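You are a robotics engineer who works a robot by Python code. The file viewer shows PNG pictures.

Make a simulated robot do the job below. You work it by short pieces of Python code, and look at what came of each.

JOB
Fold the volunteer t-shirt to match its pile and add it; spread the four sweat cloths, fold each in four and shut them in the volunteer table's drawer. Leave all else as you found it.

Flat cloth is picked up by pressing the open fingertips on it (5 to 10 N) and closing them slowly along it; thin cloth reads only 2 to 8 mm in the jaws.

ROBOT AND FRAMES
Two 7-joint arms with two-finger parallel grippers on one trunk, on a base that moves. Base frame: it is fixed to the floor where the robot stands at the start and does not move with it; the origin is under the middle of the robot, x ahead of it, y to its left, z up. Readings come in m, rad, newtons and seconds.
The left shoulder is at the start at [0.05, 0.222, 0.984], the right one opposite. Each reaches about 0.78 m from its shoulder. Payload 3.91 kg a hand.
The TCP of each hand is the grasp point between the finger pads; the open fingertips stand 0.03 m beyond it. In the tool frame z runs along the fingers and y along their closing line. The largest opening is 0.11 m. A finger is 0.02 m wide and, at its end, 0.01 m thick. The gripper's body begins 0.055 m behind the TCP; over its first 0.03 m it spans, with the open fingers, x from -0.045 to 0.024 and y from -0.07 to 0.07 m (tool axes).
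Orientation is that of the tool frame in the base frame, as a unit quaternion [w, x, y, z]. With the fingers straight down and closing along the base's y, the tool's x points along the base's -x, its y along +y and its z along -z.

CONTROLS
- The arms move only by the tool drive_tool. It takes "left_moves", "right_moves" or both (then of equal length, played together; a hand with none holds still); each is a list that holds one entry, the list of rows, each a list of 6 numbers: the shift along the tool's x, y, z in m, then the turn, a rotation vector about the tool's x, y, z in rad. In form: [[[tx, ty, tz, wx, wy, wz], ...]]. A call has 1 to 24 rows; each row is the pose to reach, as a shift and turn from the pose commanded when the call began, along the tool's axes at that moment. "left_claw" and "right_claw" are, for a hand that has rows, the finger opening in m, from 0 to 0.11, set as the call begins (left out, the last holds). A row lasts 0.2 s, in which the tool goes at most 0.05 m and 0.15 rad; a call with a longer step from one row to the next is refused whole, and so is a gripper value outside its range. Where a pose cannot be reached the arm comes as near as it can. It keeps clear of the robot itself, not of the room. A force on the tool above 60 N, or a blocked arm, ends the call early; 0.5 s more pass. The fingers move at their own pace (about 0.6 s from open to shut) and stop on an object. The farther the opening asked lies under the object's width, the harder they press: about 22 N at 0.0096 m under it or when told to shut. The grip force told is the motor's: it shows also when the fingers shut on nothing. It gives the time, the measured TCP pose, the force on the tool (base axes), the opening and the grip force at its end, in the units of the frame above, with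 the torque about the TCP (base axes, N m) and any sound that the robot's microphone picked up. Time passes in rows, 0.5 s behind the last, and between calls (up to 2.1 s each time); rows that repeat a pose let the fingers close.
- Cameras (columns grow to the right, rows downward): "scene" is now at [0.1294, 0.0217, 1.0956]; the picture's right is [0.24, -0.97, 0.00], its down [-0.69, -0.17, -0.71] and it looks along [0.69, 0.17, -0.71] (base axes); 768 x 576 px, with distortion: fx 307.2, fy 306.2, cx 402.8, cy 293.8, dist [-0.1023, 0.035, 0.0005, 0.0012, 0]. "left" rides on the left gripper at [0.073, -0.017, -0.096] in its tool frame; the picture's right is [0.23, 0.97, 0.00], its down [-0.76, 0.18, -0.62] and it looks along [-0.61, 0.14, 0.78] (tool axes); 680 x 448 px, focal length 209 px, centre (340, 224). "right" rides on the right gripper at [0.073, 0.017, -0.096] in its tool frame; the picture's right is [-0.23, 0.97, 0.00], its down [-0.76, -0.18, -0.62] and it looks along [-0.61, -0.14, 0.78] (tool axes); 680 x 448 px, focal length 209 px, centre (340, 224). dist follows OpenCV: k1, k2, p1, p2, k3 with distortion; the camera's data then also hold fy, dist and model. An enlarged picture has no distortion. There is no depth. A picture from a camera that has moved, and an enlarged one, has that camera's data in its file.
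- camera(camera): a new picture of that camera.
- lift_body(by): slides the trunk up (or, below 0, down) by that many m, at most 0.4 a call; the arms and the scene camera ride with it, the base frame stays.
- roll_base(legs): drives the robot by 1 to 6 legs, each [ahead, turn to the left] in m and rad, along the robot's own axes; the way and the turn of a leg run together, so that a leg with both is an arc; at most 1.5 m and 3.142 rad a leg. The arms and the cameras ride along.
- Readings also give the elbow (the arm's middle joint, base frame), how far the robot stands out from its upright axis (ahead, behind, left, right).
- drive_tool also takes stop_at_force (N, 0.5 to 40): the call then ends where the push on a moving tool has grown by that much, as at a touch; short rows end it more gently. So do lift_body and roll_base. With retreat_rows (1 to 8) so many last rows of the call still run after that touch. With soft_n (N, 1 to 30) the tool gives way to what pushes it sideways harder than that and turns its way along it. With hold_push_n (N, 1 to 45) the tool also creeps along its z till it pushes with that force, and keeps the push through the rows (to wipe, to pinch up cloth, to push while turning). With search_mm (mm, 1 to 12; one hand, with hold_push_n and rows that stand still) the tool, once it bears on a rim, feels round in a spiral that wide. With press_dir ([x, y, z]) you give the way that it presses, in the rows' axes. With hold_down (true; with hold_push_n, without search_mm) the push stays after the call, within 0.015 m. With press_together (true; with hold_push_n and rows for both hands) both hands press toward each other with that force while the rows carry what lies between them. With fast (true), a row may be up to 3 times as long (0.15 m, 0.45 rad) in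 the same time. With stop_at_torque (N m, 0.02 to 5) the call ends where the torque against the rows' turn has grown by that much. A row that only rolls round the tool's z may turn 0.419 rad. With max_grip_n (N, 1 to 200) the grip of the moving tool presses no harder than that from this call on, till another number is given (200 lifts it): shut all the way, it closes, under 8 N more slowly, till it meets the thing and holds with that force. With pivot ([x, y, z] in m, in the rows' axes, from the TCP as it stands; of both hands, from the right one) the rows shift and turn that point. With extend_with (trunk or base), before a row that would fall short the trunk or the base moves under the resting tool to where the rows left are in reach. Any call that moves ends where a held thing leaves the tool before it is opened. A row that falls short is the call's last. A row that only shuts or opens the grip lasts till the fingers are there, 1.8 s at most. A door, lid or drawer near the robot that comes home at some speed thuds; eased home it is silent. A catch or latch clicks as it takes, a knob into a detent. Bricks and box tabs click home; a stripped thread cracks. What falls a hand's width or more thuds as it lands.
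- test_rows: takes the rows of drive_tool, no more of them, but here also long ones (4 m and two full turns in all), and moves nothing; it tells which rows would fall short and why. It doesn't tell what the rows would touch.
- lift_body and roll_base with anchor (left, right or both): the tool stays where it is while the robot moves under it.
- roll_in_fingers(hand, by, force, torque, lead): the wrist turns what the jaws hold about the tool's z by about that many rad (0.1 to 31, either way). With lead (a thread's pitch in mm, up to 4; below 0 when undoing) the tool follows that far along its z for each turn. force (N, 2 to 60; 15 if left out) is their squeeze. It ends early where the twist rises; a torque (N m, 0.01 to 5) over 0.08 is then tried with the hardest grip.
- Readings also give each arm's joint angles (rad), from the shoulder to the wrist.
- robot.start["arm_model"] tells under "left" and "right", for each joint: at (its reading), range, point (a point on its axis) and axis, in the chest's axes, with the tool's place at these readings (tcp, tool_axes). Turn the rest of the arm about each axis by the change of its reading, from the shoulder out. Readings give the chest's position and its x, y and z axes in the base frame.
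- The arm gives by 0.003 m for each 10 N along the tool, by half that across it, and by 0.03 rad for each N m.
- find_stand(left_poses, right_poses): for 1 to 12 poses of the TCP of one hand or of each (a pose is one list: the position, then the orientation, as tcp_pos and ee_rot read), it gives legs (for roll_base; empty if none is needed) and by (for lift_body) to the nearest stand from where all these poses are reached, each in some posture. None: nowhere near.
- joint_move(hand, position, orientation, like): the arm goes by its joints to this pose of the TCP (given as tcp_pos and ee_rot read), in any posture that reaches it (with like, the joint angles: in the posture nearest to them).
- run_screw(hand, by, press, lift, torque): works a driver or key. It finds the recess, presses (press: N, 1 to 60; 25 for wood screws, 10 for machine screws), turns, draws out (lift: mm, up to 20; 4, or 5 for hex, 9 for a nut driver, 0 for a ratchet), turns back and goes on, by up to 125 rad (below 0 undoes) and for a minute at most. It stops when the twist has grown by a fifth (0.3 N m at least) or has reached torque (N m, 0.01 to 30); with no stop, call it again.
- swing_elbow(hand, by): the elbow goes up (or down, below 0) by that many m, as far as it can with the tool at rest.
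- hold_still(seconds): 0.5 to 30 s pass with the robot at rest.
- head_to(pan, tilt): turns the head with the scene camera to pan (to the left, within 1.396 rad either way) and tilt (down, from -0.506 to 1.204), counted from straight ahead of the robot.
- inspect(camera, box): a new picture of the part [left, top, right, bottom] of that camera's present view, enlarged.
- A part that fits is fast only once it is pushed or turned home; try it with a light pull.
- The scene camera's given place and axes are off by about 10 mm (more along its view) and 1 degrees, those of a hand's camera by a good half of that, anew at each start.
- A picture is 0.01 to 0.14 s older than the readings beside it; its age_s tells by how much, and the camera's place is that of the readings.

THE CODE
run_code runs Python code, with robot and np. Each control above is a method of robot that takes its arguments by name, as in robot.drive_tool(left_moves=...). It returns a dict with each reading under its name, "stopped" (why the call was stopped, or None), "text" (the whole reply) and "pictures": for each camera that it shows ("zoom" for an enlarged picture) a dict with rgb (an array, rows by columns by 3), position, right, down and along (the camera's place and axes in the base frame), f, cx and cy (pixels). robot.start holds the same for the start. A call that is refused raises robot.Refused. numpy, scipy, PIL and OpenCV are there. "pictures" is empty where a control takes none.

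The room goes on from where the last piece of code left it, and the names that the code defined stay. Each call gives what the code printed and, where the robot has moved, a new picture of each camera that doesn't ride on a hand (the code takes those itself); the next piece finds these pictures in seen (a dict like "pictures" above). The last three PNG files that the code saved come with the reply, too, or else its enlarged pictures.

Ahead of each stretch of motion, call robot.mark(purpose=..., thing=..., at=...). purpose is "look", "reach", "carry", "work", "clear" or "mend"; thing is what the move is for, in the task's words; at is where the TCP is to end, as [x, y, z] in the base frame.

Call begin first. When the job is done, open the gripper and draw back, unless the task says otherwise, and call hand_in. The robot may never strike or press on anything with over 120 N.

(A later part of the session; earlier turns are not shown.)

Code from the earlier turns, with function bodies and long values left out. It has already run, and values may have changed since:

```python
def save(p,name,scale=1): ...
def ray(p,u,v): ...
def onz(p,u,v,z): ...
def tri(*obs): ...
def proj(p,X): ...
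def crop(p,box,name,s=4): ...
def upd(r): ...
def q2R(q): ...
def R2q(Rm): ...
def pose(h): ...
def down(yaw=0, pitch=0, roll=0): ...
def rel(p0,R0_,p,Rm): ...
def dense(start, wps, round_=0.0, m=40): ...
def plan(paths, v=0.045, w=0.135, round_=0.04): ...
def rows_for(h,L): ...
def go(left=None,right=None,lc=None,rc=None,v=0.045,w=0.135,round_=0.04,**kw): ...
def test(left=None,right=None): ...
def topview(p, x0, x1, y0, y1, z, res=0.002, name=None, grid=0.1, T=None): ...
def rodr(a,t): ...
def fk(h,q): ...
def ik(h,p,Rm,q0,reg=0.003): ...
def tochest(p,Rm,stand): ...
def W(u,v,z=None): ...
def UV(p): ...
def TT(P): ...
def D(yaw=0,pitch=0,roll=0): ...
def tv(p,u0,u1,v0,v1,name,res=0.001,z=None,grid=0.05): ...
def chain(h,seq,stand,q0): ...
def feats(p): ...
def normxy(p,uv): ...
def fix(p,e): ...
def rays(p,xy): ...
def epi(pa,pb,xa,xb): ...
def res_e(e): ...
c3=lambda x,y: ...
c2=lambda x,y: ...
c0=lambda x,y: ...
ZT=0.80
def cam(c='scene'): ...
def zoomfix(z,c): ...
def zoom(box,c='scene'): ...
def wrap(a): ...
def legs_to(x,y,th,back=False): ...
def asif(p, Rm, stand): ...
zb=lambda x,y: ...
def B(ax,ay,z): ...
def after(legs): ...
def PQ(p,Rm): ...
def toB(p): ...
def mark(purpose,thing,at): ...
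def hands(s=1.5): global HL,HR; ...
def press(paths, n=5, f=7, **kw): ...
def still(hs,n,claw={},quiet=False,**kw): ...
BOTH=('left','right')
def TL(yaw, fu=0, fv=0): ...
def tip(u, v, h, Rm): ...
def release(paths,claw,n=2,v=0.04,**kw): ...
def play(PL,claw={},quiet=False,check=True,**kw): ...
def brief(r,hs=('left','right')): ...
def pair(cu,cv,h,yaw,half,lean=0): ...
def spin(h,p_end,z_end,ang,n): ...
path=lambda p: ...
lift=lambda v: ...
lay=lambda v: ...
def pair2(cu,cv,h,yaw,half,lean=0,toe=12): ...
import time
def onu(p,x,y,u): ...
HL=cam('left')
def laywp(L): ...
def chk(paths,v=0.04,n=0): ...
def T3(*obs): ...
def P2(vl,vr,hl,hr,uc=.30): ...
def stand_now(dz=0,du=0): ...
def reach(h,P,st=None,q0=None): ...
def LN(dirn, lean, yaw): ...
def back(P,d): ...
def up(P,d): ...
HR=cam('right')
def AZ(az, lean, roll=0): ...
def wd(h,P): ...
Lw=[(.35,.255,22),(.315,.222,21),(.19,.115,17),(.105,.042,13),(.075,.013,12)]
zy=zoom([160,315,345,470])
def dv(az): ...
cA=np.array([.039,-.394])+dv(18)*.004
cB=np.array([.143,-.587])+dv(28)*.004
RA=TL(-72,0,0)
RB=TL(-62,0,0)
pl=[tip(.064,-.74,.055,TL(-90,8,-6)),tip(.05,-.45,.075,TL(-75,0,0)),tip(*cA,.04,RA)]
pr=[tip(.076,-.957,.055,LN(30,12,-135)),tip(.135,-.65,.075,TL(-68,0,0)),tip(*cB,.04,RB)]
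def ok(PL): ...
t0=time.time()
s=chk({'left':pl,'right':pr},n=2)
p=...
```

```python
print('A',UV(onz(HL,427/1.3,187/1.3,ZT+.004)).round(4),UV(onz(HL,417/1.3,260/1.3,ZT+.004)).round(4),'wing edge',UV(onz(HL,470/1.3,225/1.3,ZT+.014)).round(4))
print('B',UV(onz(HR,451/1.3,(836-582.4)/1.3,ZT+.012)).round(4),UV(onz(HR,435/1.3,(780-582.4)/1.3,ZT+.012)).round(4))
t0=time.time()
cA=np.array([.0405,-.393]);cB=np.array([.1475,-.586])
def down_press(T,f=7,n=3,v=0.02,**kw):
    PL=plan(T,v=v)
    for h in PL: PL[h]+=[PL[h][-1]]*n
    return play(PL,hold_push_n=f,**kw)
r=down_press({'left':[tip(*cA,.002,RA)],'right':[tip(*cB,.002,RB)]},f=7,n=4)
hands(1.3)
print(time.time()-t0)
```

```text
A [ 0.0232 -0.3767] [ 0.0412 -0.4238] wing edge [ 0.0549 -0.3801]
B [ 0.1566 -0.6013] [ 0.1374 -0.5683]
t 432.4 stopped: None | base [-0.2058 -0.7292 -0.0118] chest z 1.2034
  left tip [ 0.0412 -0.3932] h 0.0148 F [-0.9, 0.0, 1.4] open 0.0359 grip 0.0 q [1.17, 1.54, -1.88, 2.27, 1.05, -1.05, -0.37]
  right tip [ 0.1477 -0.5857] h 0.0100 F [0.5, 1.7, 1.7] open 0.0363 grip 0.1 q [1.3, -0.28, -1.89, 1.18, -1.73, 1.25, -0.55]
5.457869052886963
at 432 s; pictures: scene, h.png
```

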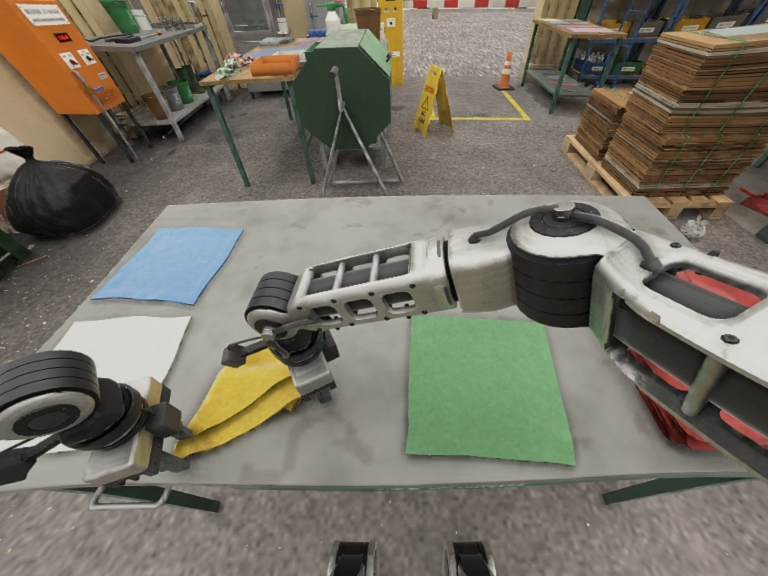

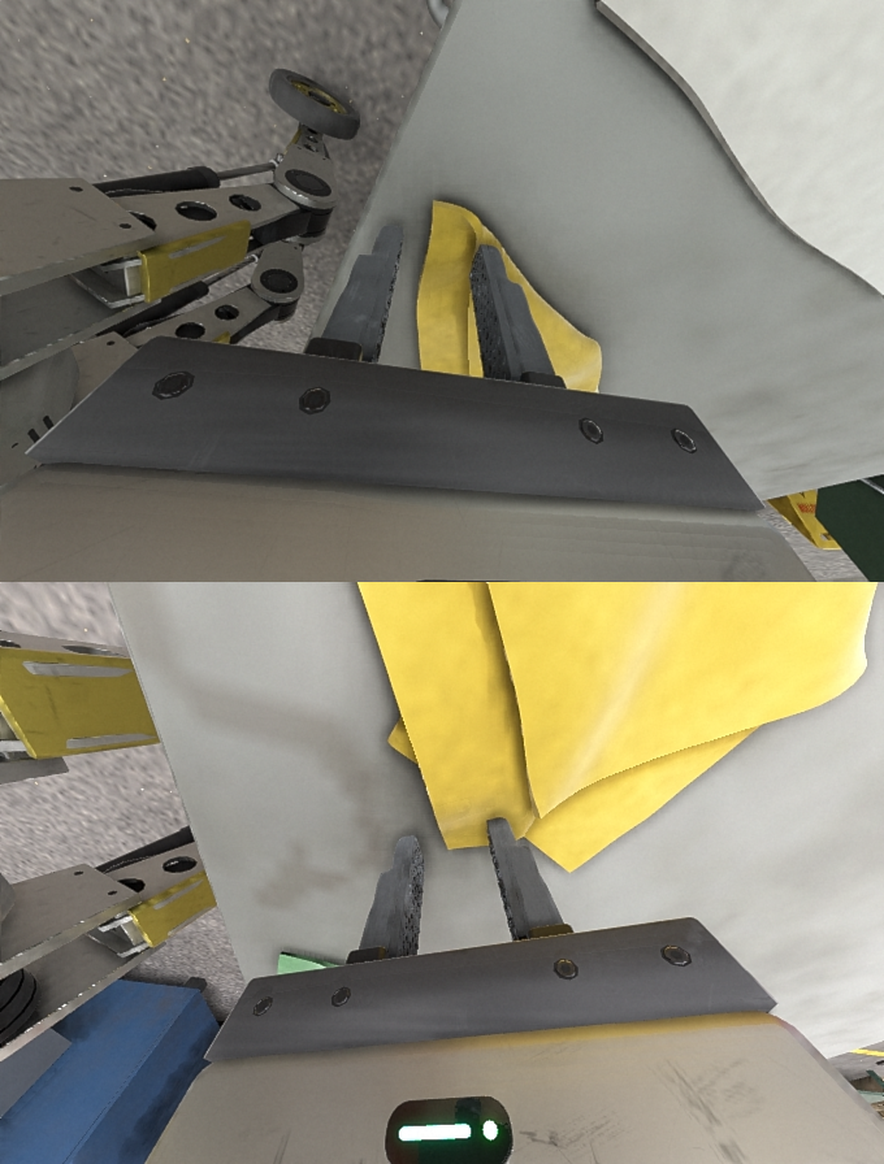

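```python
t0=time.time()
cA=np.array([.034,-.394])
r=go([tip(*cA,.004,RA)],[tip(*cB,.004,RB)],v=0.015)
r=still(BOTH,3,hold_push_n=7)
r=still(BOTH,2,{'left':0.0,'right':0.0},hold_push_n=7)
hands(1.3)
print(time.time()-t0)
```

```text
t 433.0 stopped: None | base [-0.2058 -0.7291 -0.0118] chest z 1.2036
  left tip [ 0.0343 -0.3944] h 0.0053 F [0.1, 1.6, 6.4] open 0.0363 grip 0.9 q [1.13, 1.53, -1.91, 2.27, 0.98, -1.02, -0.32]
  right tip [ 0.148  -0.5856] h 0.0072 F [0.0, 1.8, 7.7] open 0.0363 grip 0.0 q [1.3, -0.28, -1.9, 1.17, -1.73, 1.24, -0.55]
t 433.9 stopped: None | base [-0.2057 -0.7292 -0.0118] chest z 1.2034
  left tip [ 0.0341 -0.3946] h 0.0053 F [0.2, 1.8, 6.3] open 0.0363 grip 0.5 q [1.13, 1.53, -1.91, 2.27, 0.98, -1.02, -0.32]
  right tip [ 0.148  -0.5856] h 0.0072 F [-0.1, 1.6, 7.7] open 0.0363 grip 0.2 q [1.3, -0.28, -1.9, 1.17, -1.73, 1.24, -0.55]
t 434.9 stopped: None | base [-0.2057 -0.7292 -0.0118] chest z 1.2034
  left tip [ 0.0341 -0.3949] h 0.0052 F [-0.3, 2.3, 6.9] open 0.0031 grip 21.4 q [1.13, 1.53, -1.91, 2.28, 0.98, -1.02, -0.32]
  right tip [ 0.1481 -0.5859] h 0.0075 F [0.9, 2.9, 7.3] open 0.0 grip 15.8 q [1.3, -0.28, -1.89, 1.17, -1.73, 1.25, -0.55]
10.065917730331421
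at 435 s; pictures: scene, h.png
```

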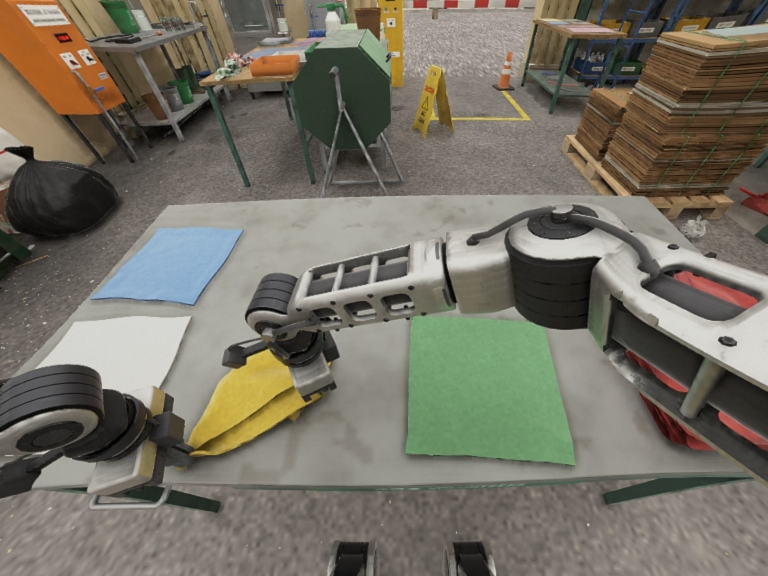

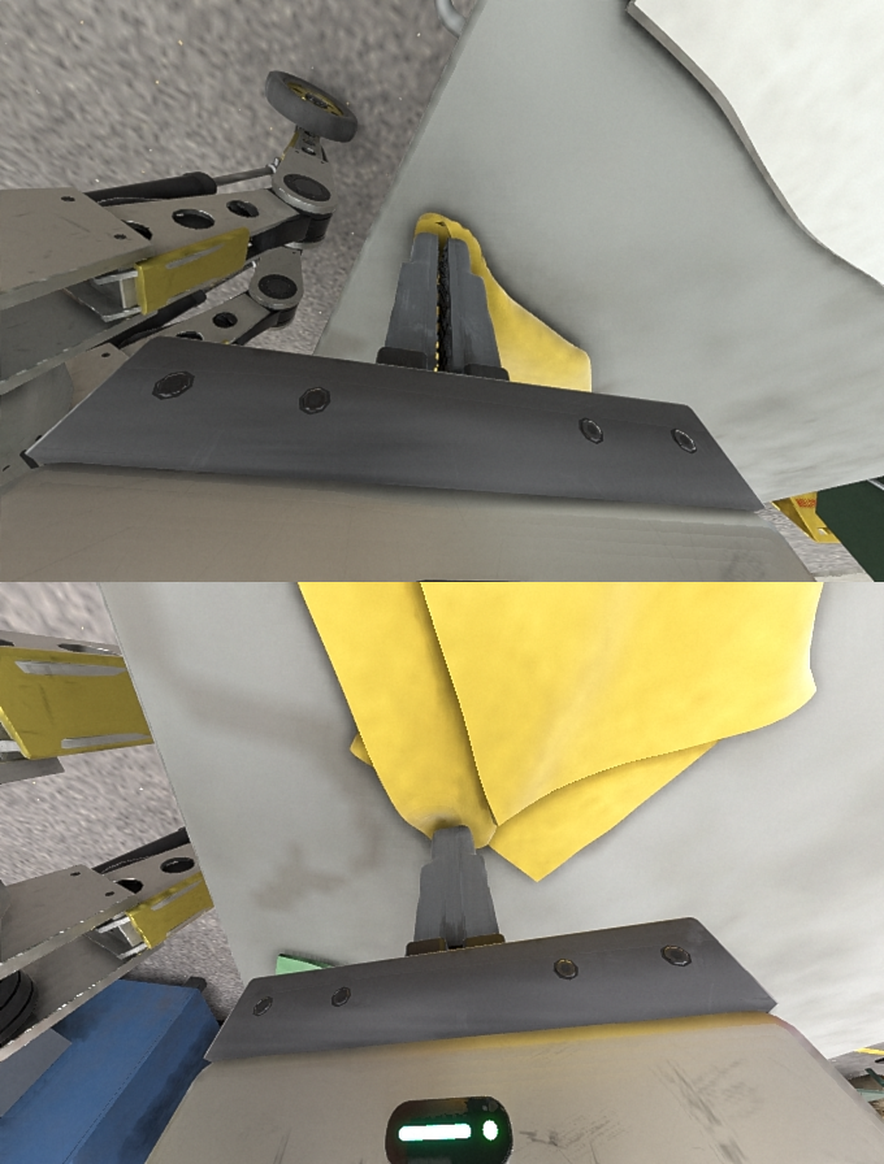

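```python
zr=zoom([250,100,450,250],'right');save(zr,'zr.png',1.5)
z=zoom([270,350,350,420]);save(z,'z.png',1.2)
```

```text
at 435 s; pictures: zr.png, z.png
```

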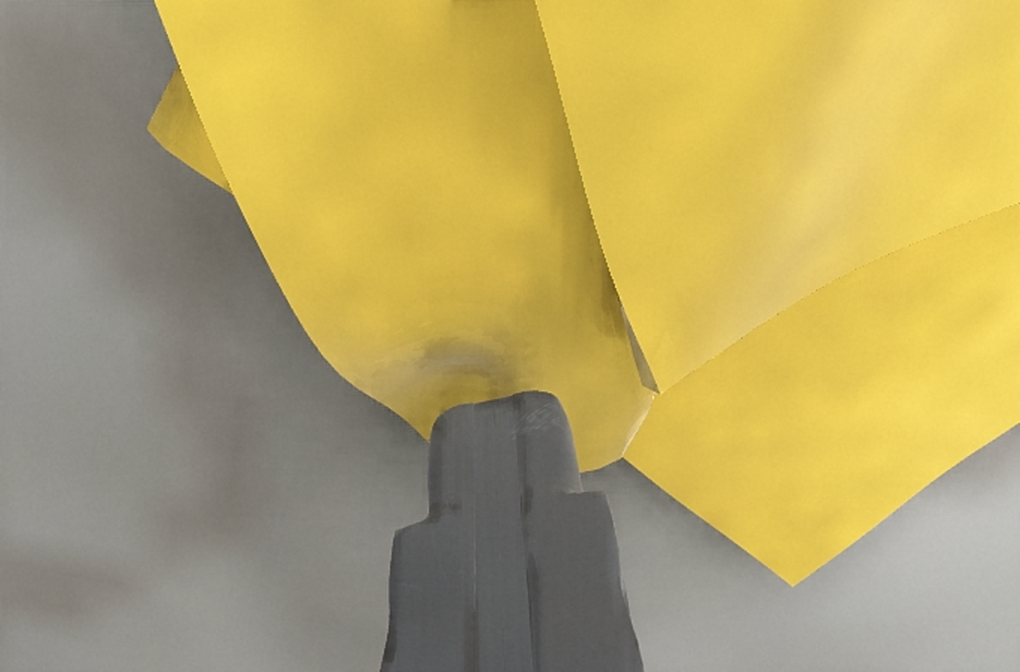

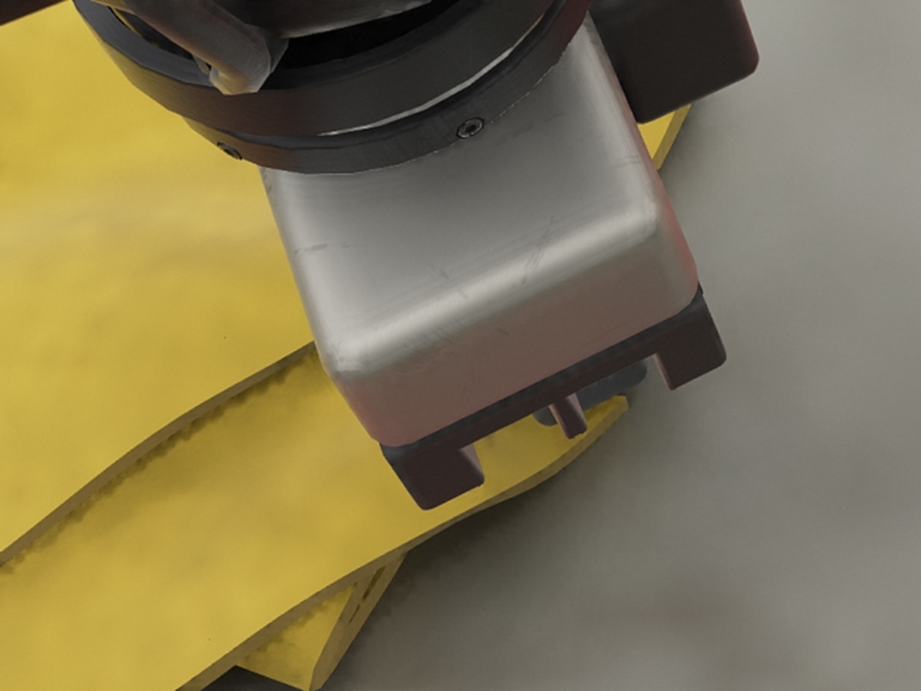

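```python
t0=time.time()
A0=np.array([.034,-.395]);rad=np.linalg.norm(np.array([.148,-.586])-A0);print(rad)
pr=[tip(*(A0+dv(a)*(rad+d)),.0072,TL(y)) for a,d,y in((-68,0.001,-70),(-79,.003,-80))]
mark('mend','sweat cloth (yellow)',pr[-1][0])
r=go(right=pr,v=0.02,hold_push_n=5)
zr=zoom([200,0,560,250],'right');save(zr,'zr.png',1.5)
print(time.time()-t0)
```

```text
0.2224342599511145
t 436.2 stopped: None | base [-0.2057 -0.7292 -0.0118] chest z 1.2034
  right tip [ 0.0766 -0.6156] h 0.0079 F [2.0, 3.8, 4.0] open 0.0 grip 14.9 q [1.3, -0.18, -1.93, 1.54, -1.84, 1.26, 0.05]
5.516054630279541
at 436 s; pictures: scene, zr.png
```

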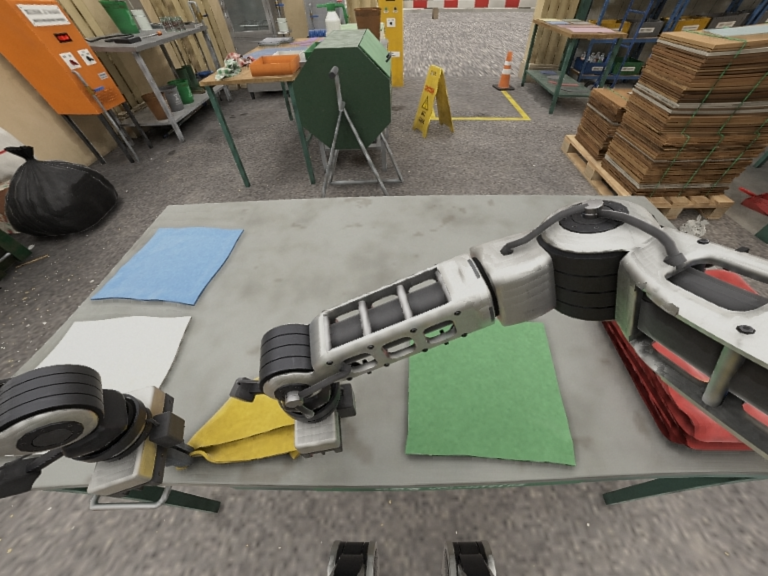

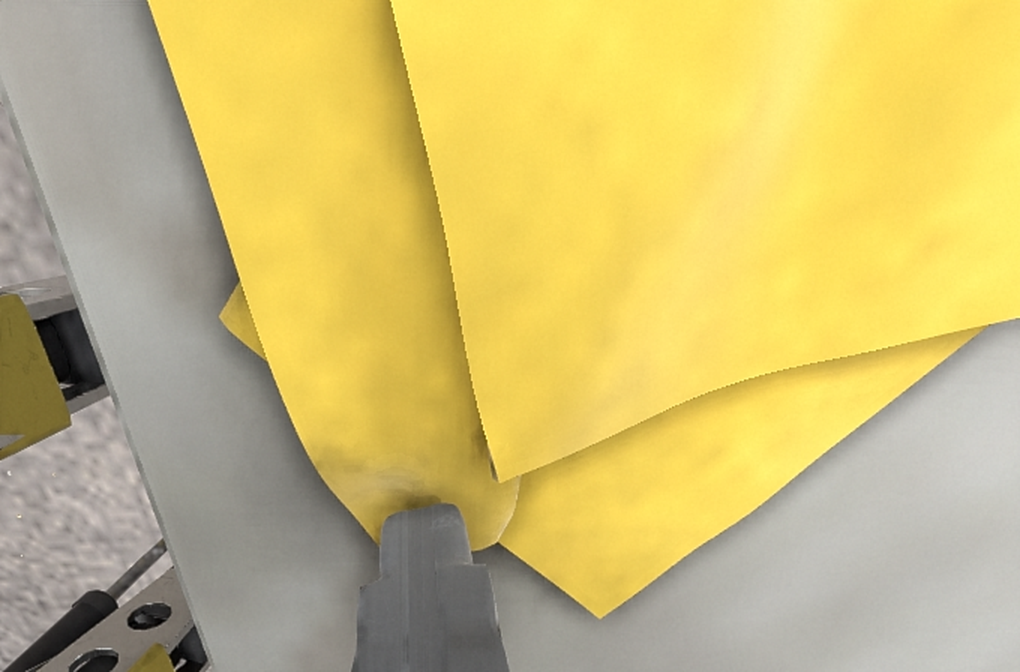

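```python
t0=time.time()
pl=[tip(.04,-.40,.04,TL(-72,0)),tip(.12,-.45,.18,TL(-82,4)),tip(.24,-.54,.36,TL(-105,12)),tip(.35,-.60,.44,TL(-125,22))]
pr=[tip(.078,-.63,.045,TL(-82)),tip(.12,-.72,.12,LN(30,12,-100)),tip(.19,-.78,.19,LN(32,33,-125)),tip(.255,-.76,.235,LN(35,55,-145))]
s=chk({'left':pl,'right':pr});print(s)
if s.startswith('ok'):
    mark('mend','sweat cloth (yellow)',pl[-1][0])
    r=go(pl,pr,rc=0.032,v=0.04)
    hands(1)
    zy=zoom([240,0,480,270]);save(zy,'zy.png',1.3)
print(time.time()-t0)
```

```text
ok 15
t 439.8 stopped: None | base [-0.2058 -0.7291 -0.0118] chest z 1.2055
  left tip [ 0.3523 -0.5971] h 0.4367 F [0.6, 0.9, 2.1] open 0.0031 grip 22.3 q [1.96, 0.45, -1.37, 1.28, 1.52, -1.77, -1.34]
  right tip [ 0.2559 -0.7594] h 0.2339 F [2.2, 1.3, -1.3] open 0.032 grip 0.1 q [1.4, 0.76, -1.56, 2.25, -2.55, 1.03, 1.12]
16.00085711479187
at 442 s; pictures: scene, h.png, zy.png
```

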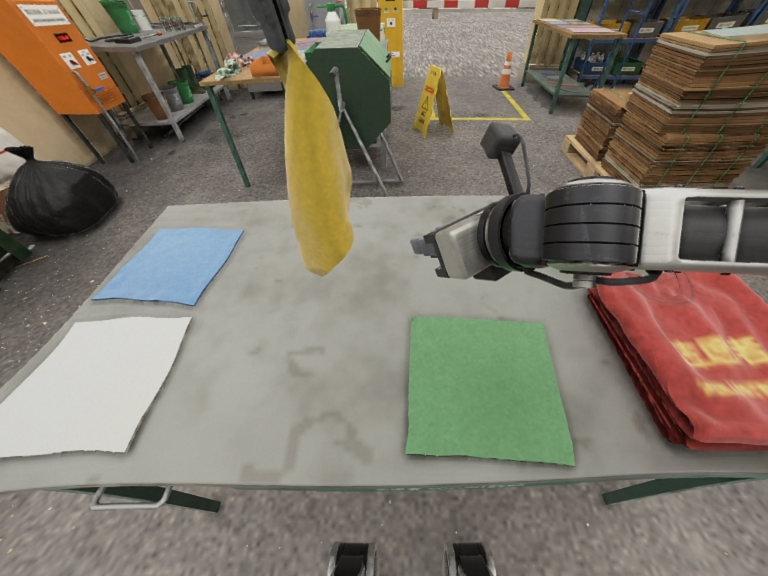

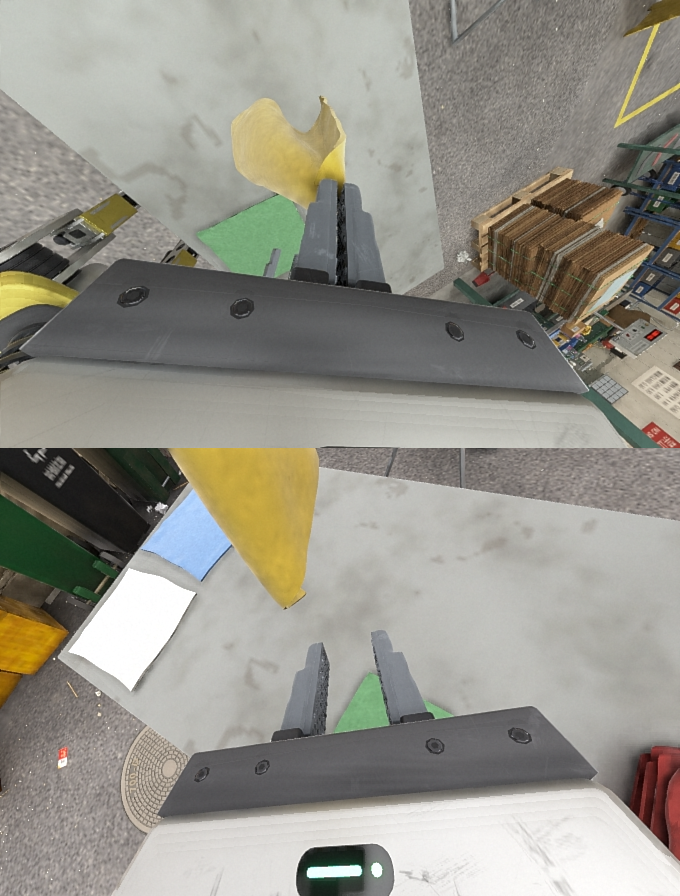

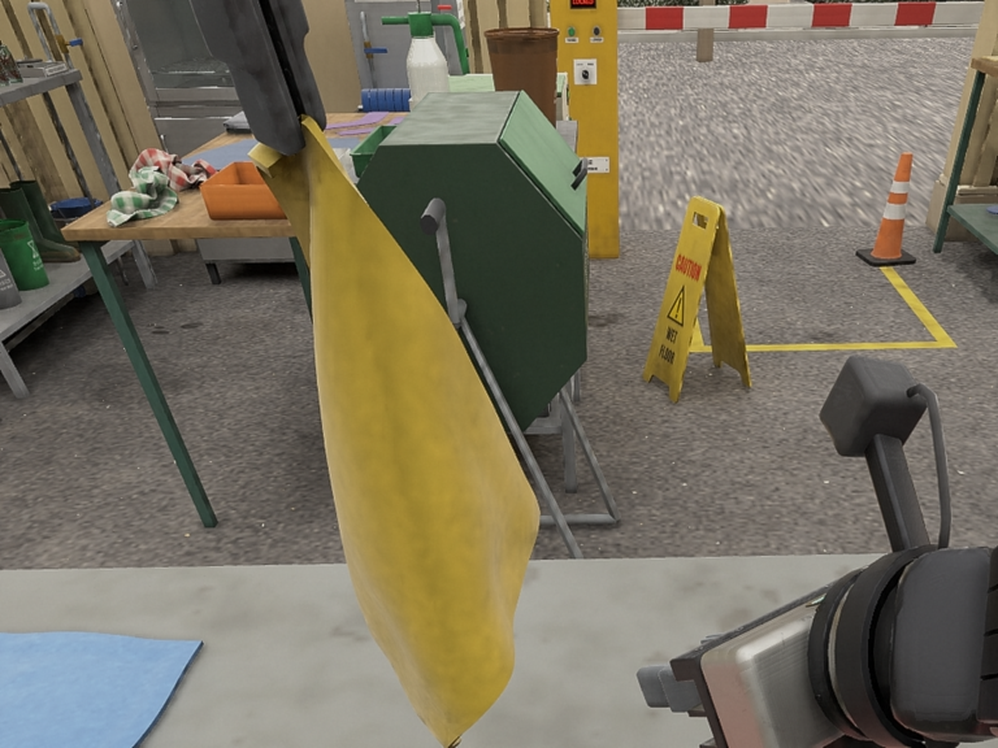

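```python
t0=time.time()
pl=[tip(.33,-.56,.44,TL(-200,16))]
RR=TL(-90,8,58)
pr=[tip(.305,-.745,.235,RR)]
s=chk({'left':pl,'right':pr});print(s)
if s.startswith('ok'):
    mark('reach','sweat cloth (yellow)',pr[-1][0])
    r=go(pl,pr,v=0.04,w=0.12)
    hands(1)
    zy=zoom([200,20,440,290]);save(zy,'zy.png',1.3)
print(time.time()-t0)
```

```text
ok 10
t 448.5 stopped: None | base [-0.2057 -0.7292 -0.0118] chest z 1.206
  left tip [ 0.3304 -0.5594] h 0.4402 F [0.3, -0.1, 2.0] open 0.0031 grip 22.4 q [2.01, 0.53, -1.43, 1.28, 1.64, -1.83, -2.72]
  right tip [ 0.3047 -0.7448] h 0.2352 F [-0.9, 0.9, -1.2] open 0.032 grip 0.1 q [1.39, 0.7, -1.48, 1.56, -0.94, 0.76, -1.09]
18.402321100234985
at 451 s; pictures: scene, h.png, zy.png
```

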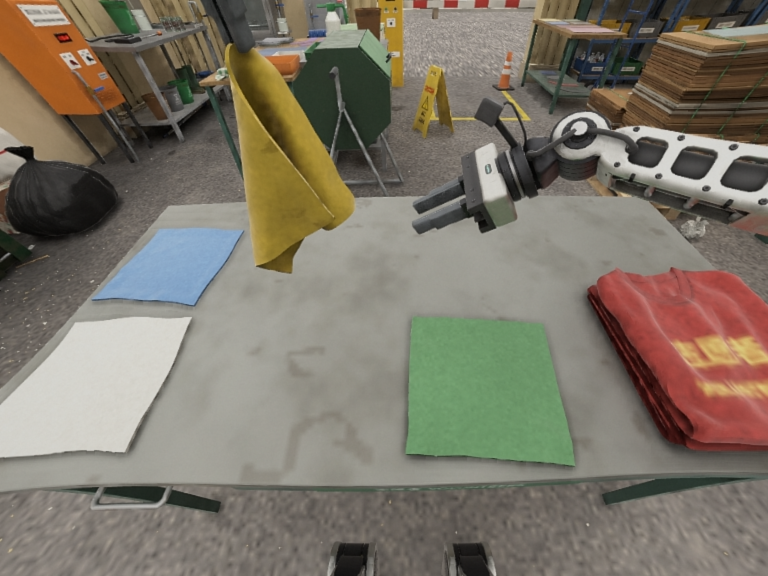

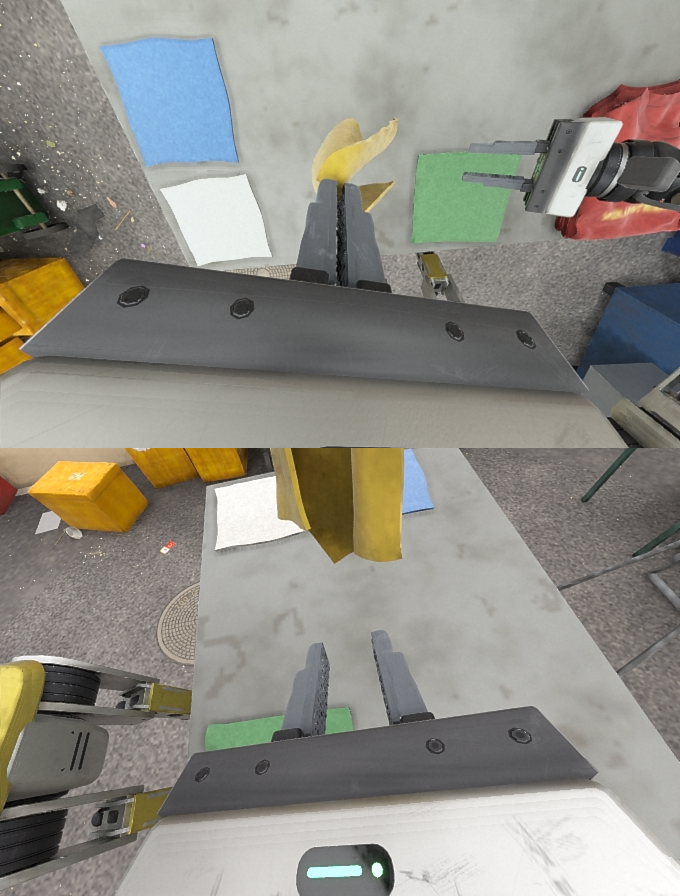

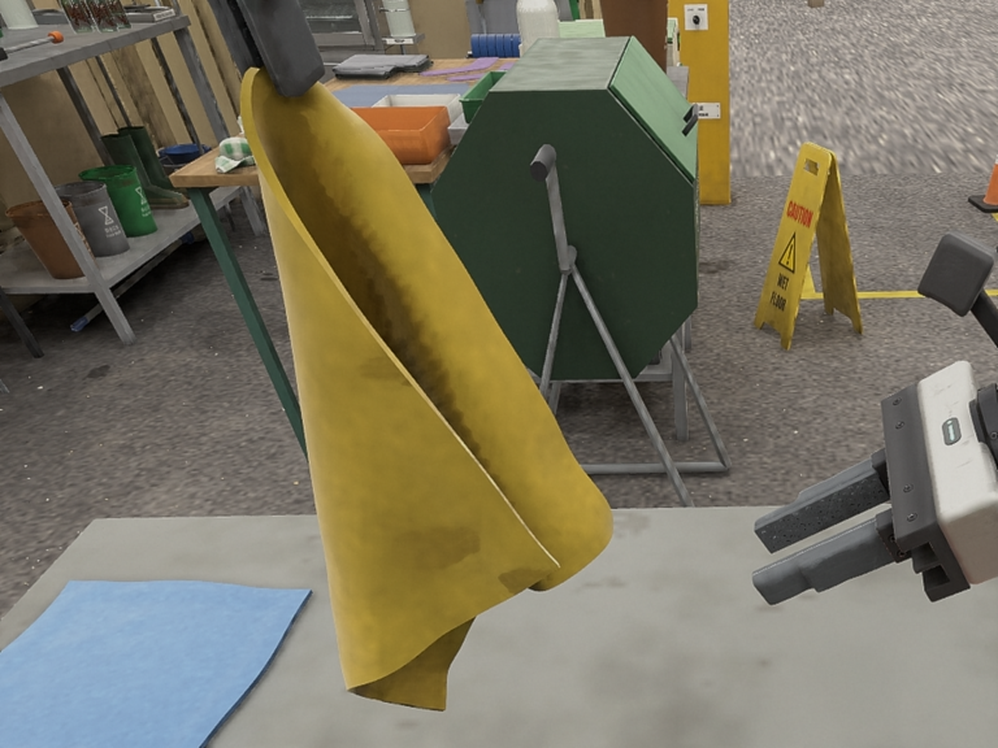

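```python
zr=zoom([250,0,410,120],'right');save(zr,'zr.png',1.3)
zy=zoom([290,170,370,240]);save(zy,'zy.png',1.0)
zl=zoom([340,150,420,220],'left');save(zl,'zl.png',1.0)
```

```text
at 452 s; pictures: zr.png, zy.png, zl.png
```

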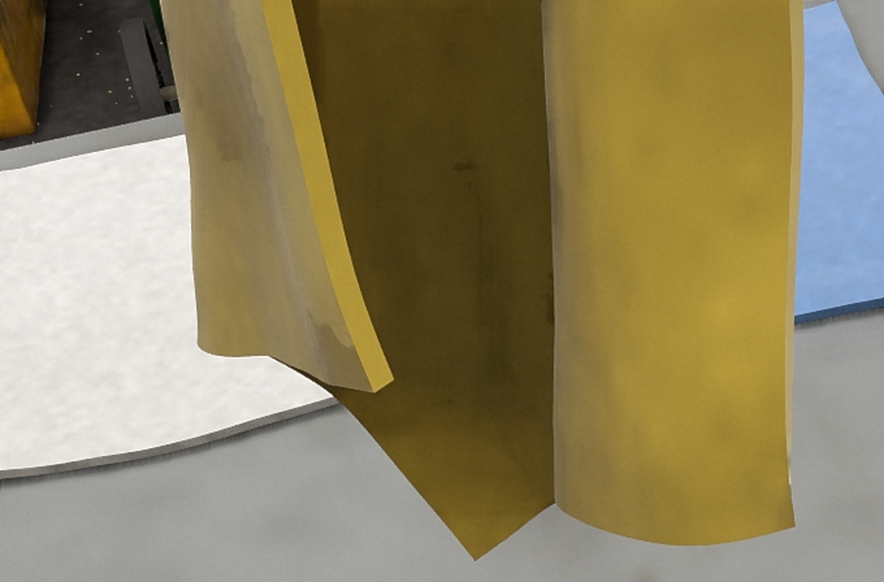

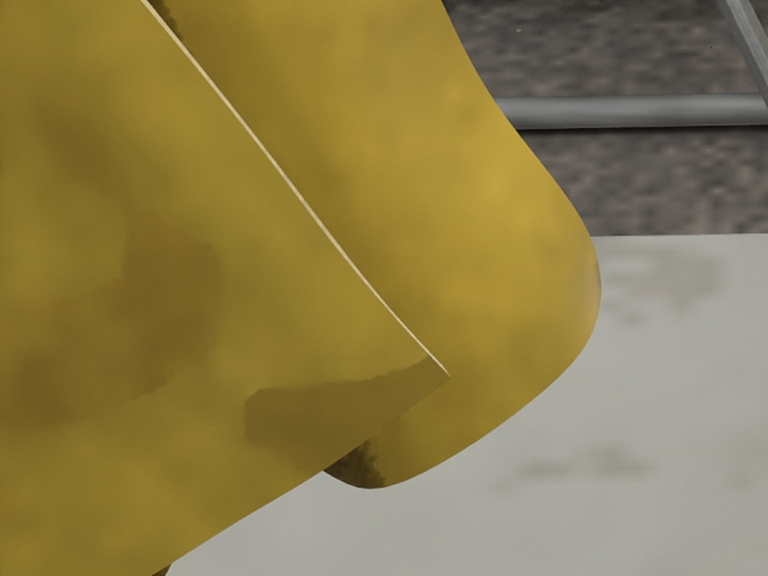

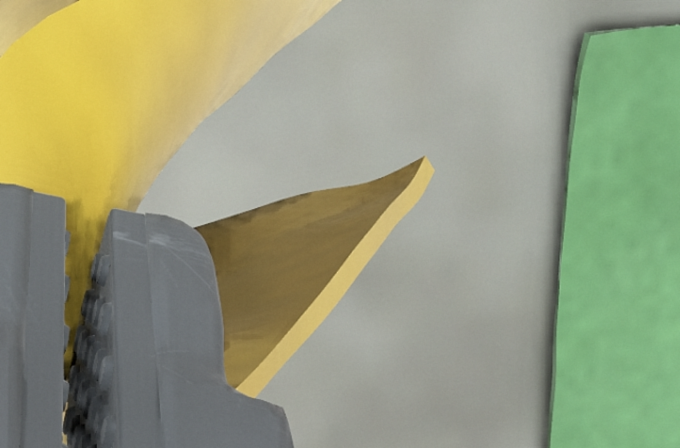

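```python
yB,e=T3((zy,450,377),(zr,376/1.3,391/1.3),(zl,434,168));print(yB,e)
yB2,e=T3((zy,450,377),(zr,376/1.3,391/1.3));print(yB2,e)
print('bottom edge',T3((zy,250,517),(zr,290/1.3,365/1.3)),'free edge',T3((zy,260,145),(zr,305/1.3,170/1.3)))
t0=time.time()
yB=(yB+yB2)/2
RR=TL(-100,-4,62)
tgt=yB+np.array([-.004,.028,.003])
pr=[tip(tgt[0]+.004,tgt[1]-.05,tgt[2]+.017,RR),tip(*tgt,RR)]
print(tgt,chk({'right':pr}))
mark('reach','sweat cloth (yellow)',pr[-1][0])
r=go(right=pr,v=0.028,round_=0.015)
zr=zoom([230,60,450,240],'right');save(zr,'zr.png',1.3)
zy=zoom([290,160,410,260]);save(zy,'zy.png',1.0)
print(time.time()-t0)
```

```text
[ 0.3026 -0.6375  0.2421] [0.0002 0.0027 0.0028]
[ 0.3051 -0.637   0.2407] [0.0001 0.0001]
bottom edge (array([ 0.2891, -0.599 ,  0.2228]), array([0.0005, 0.0005])) free edge (array([ 0.3046, -0.617 ,  0.2757]), array([0.011, 0.011]))
[ 0.2998 -0.6092  0.2444] ok 4
t 453.6 stopped: None | base [-0.2057 -0.7292 -0.0118] chest z 1.2059
  right tip [ 0.301  -0.6093] h 0.2433 F [1.2, -0.1, -0.8] open 0.032 grip 0.1 q [1.4, 0.29, -1.49, 1.25, -0.84, 0.8, -0.84]
7.392186641693115
at 455 s; pictures: scene, zr.png, zy.png
```

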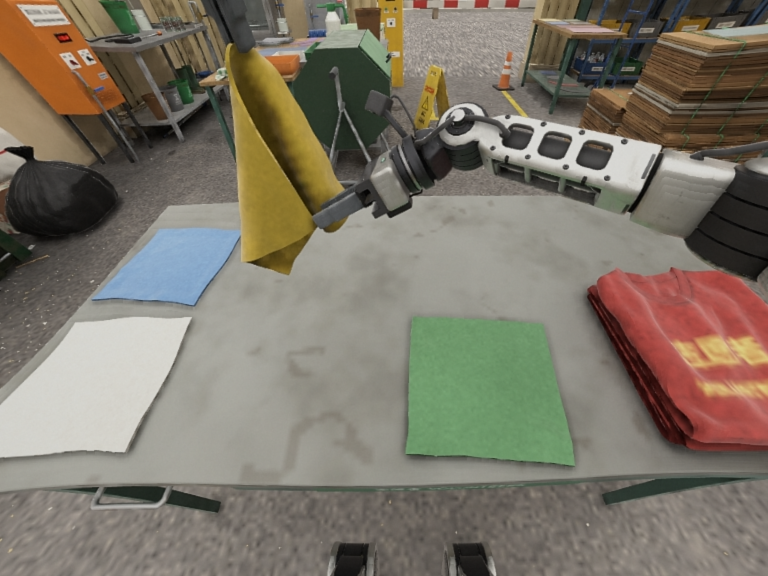

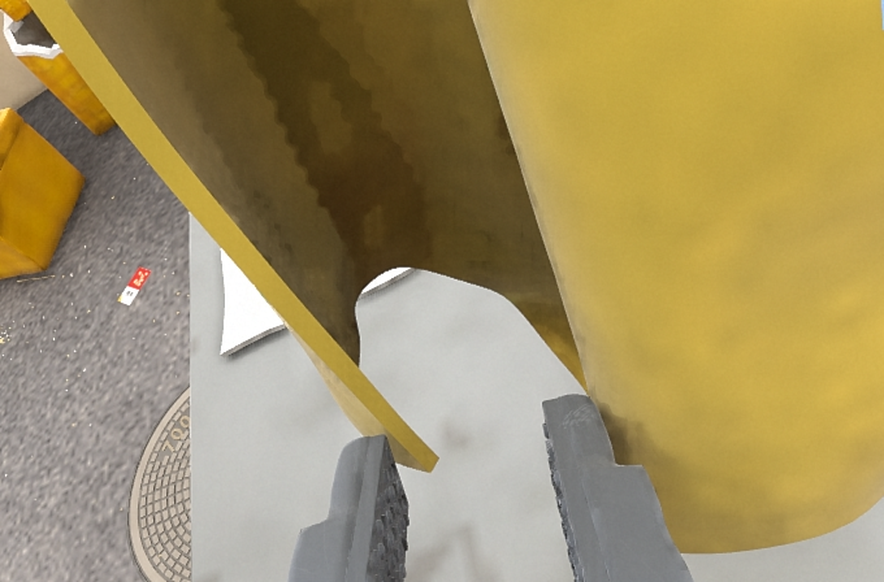

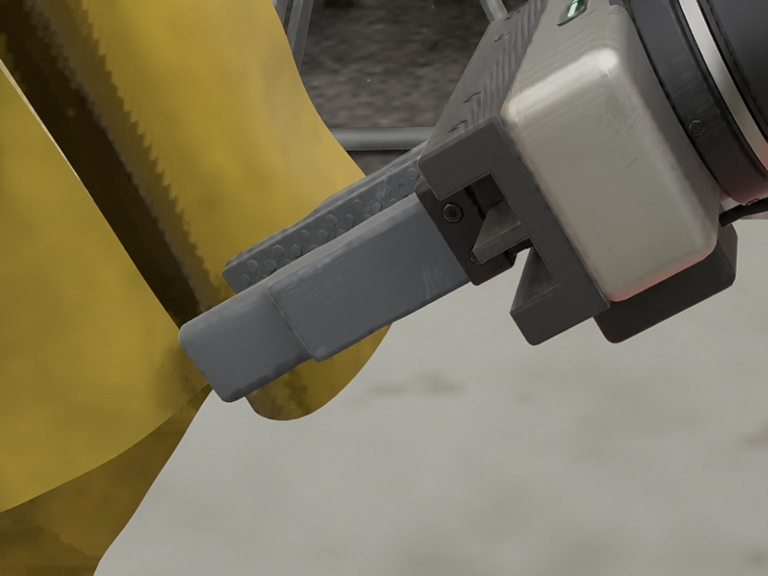

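```python
t0=time.time()
r=go(right=[tip(tgt[0]-.012,tgt[1]+.004,tgt[2]-.001,RR)],v=0.008)
zr=zoom([230,60,450,240],'right');save(zr,'zr.png',1.3)
zy=zoom([290,160,410,260]);save(zy,'zy.png',1.0)
print(time.time()-t0)
```

```text
t 456.2 stopped: None | base [-0.2057 -0.7292 -0.0118] chest z 1.2047
  right tip [ 0.2876 -0.6058] h 0.2443 F [1.4, -0.2, -2.4] open 0.032 grip 0.1 q [1.42, 0.31, -1.53, 1.31, -0.82, 0.76, -0.83]
6.382217645645142
at 458 s; pictures: scene, zr.png, zy.png
```

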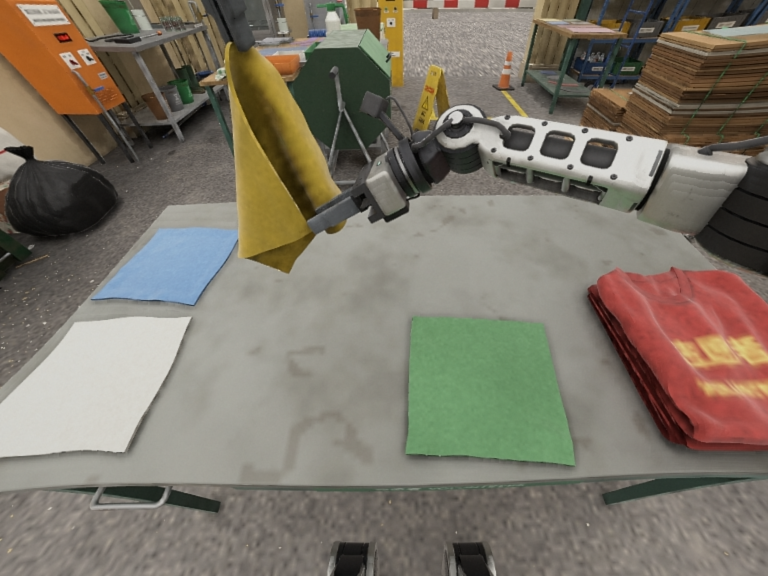

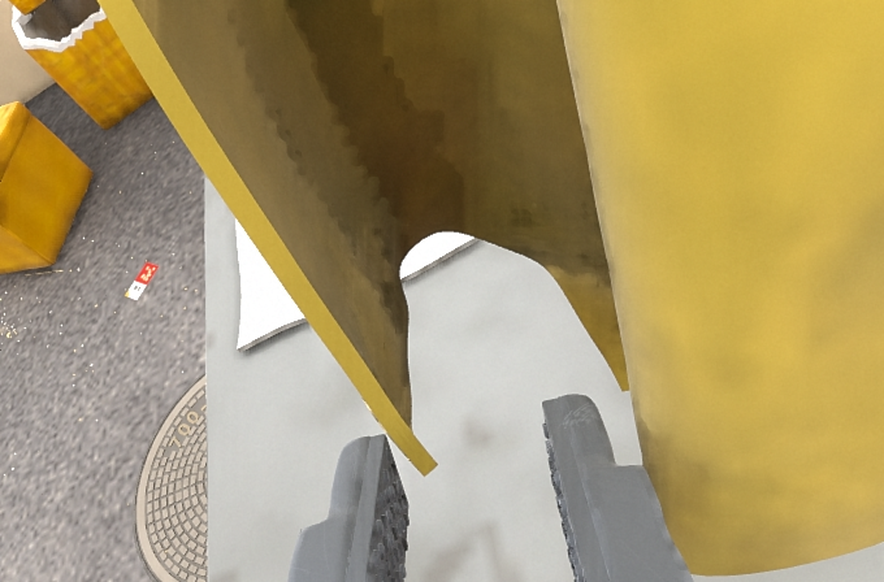

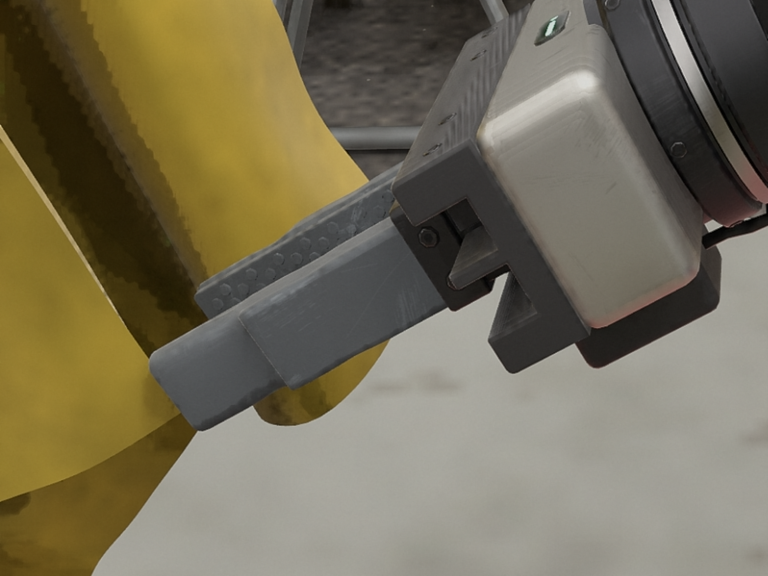

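```python
t0=time.time()
RR=TL(-108,-14,60)
r=go(right=[tip(.284,-.628,.252,RR),tip(.287,-.626,.251,RR),tip(.287,-.609,.243,RR)],v=0.008,w=0.06,round_=0.003)
zr=zoom([230,60,450,240],'right');save(zr,'zr.png',1.3)
zy=zoom([290,160,410,260]);save(zy,'zy.png',1.0)
print(time.time()-t0)
```

```text
t 460.1 stopped: None | base [-0.2057 -0.7292 -0.0118] chest z 1.2048
  right tip [ 0.2871 -0.6087] h 0.2424 F [1.6, -3.2, 0.1] open 0.032 grip 0.1 q [1.43, 0.22, -1.52, 1.11, -0.71, 0.99, -0.73]
8.495799541473389
at 462 s; pictures: scene, zr.png, zy.png
```

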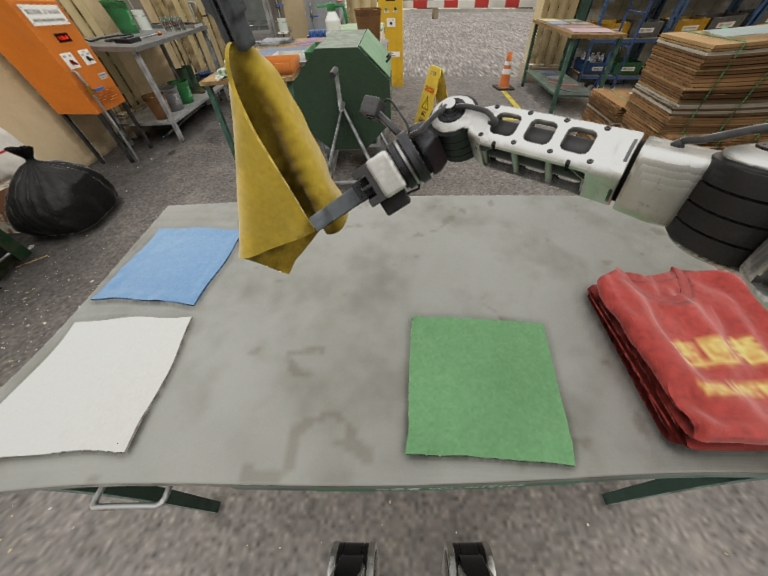

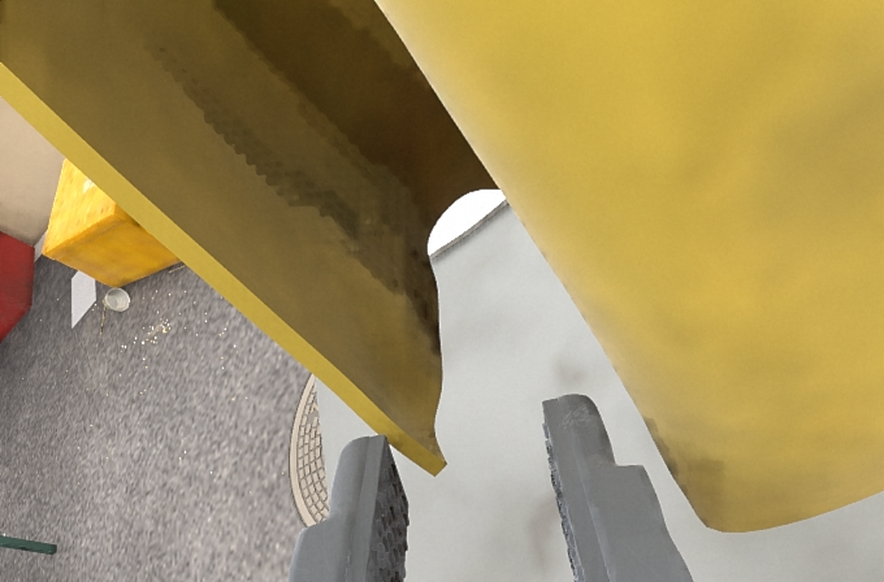

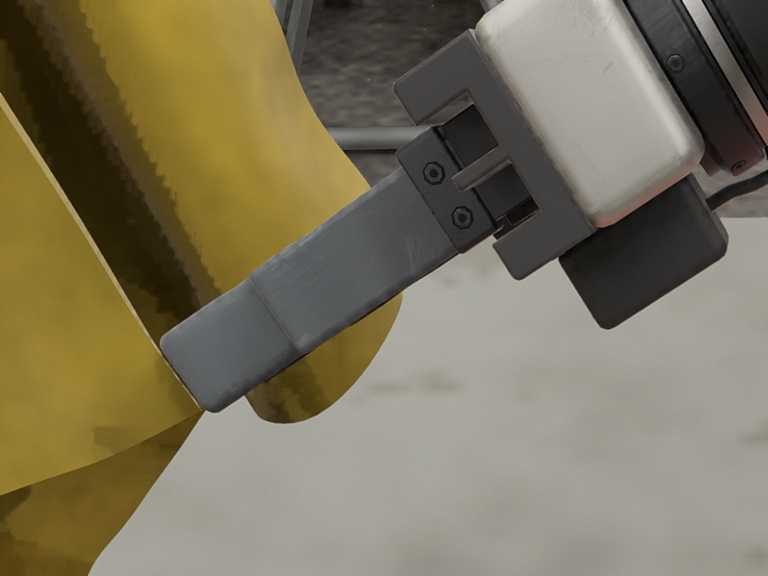

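```python
t0=time.time()
RR=TL(-100,-4,62)
mark('mend','sweat cloth (yellow)',tip(.285,-.675,.258,RR)[0])
r=go(right=[tip(.283,-.675,.258,RR)],rc=0.046,v=0.02,w=0.06)
print(time.time()-t0)
```

```text
t 464.2 stopped: None | base [-0.2057 -0.7292 -0.0118] chest z 1.2048
  right tip [ 0.2835 -0.6751] h 0.2583 F [0.4, 0.6, -0.1] open 0.046 grip 0.0 q [1.42, 0.51, -1.48, 1.44, -0.81, 0.84, -0.84]
4.463935613632202
at 465 s; pictures: scene
```

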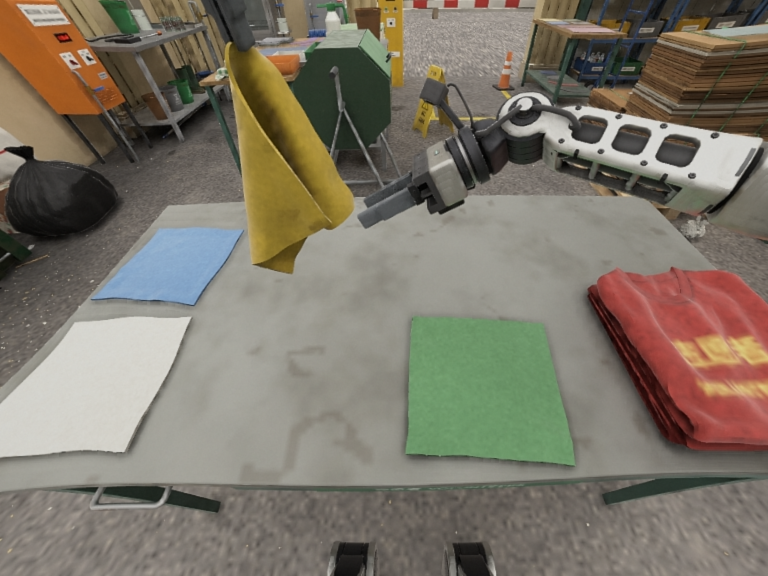

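```python
zr=zoom([230,20,450,200],'right');save(zr,'zr.png',1.3)
zy=zoom([280,170,380,250]);save(zy,'zy.png',1.0)
zl=zoom([330,140,450,230],'left');save(zl,'zl.png',1.0)
```

```text
at 469 s; pictures: zr.png, zy.png, zl.png
```

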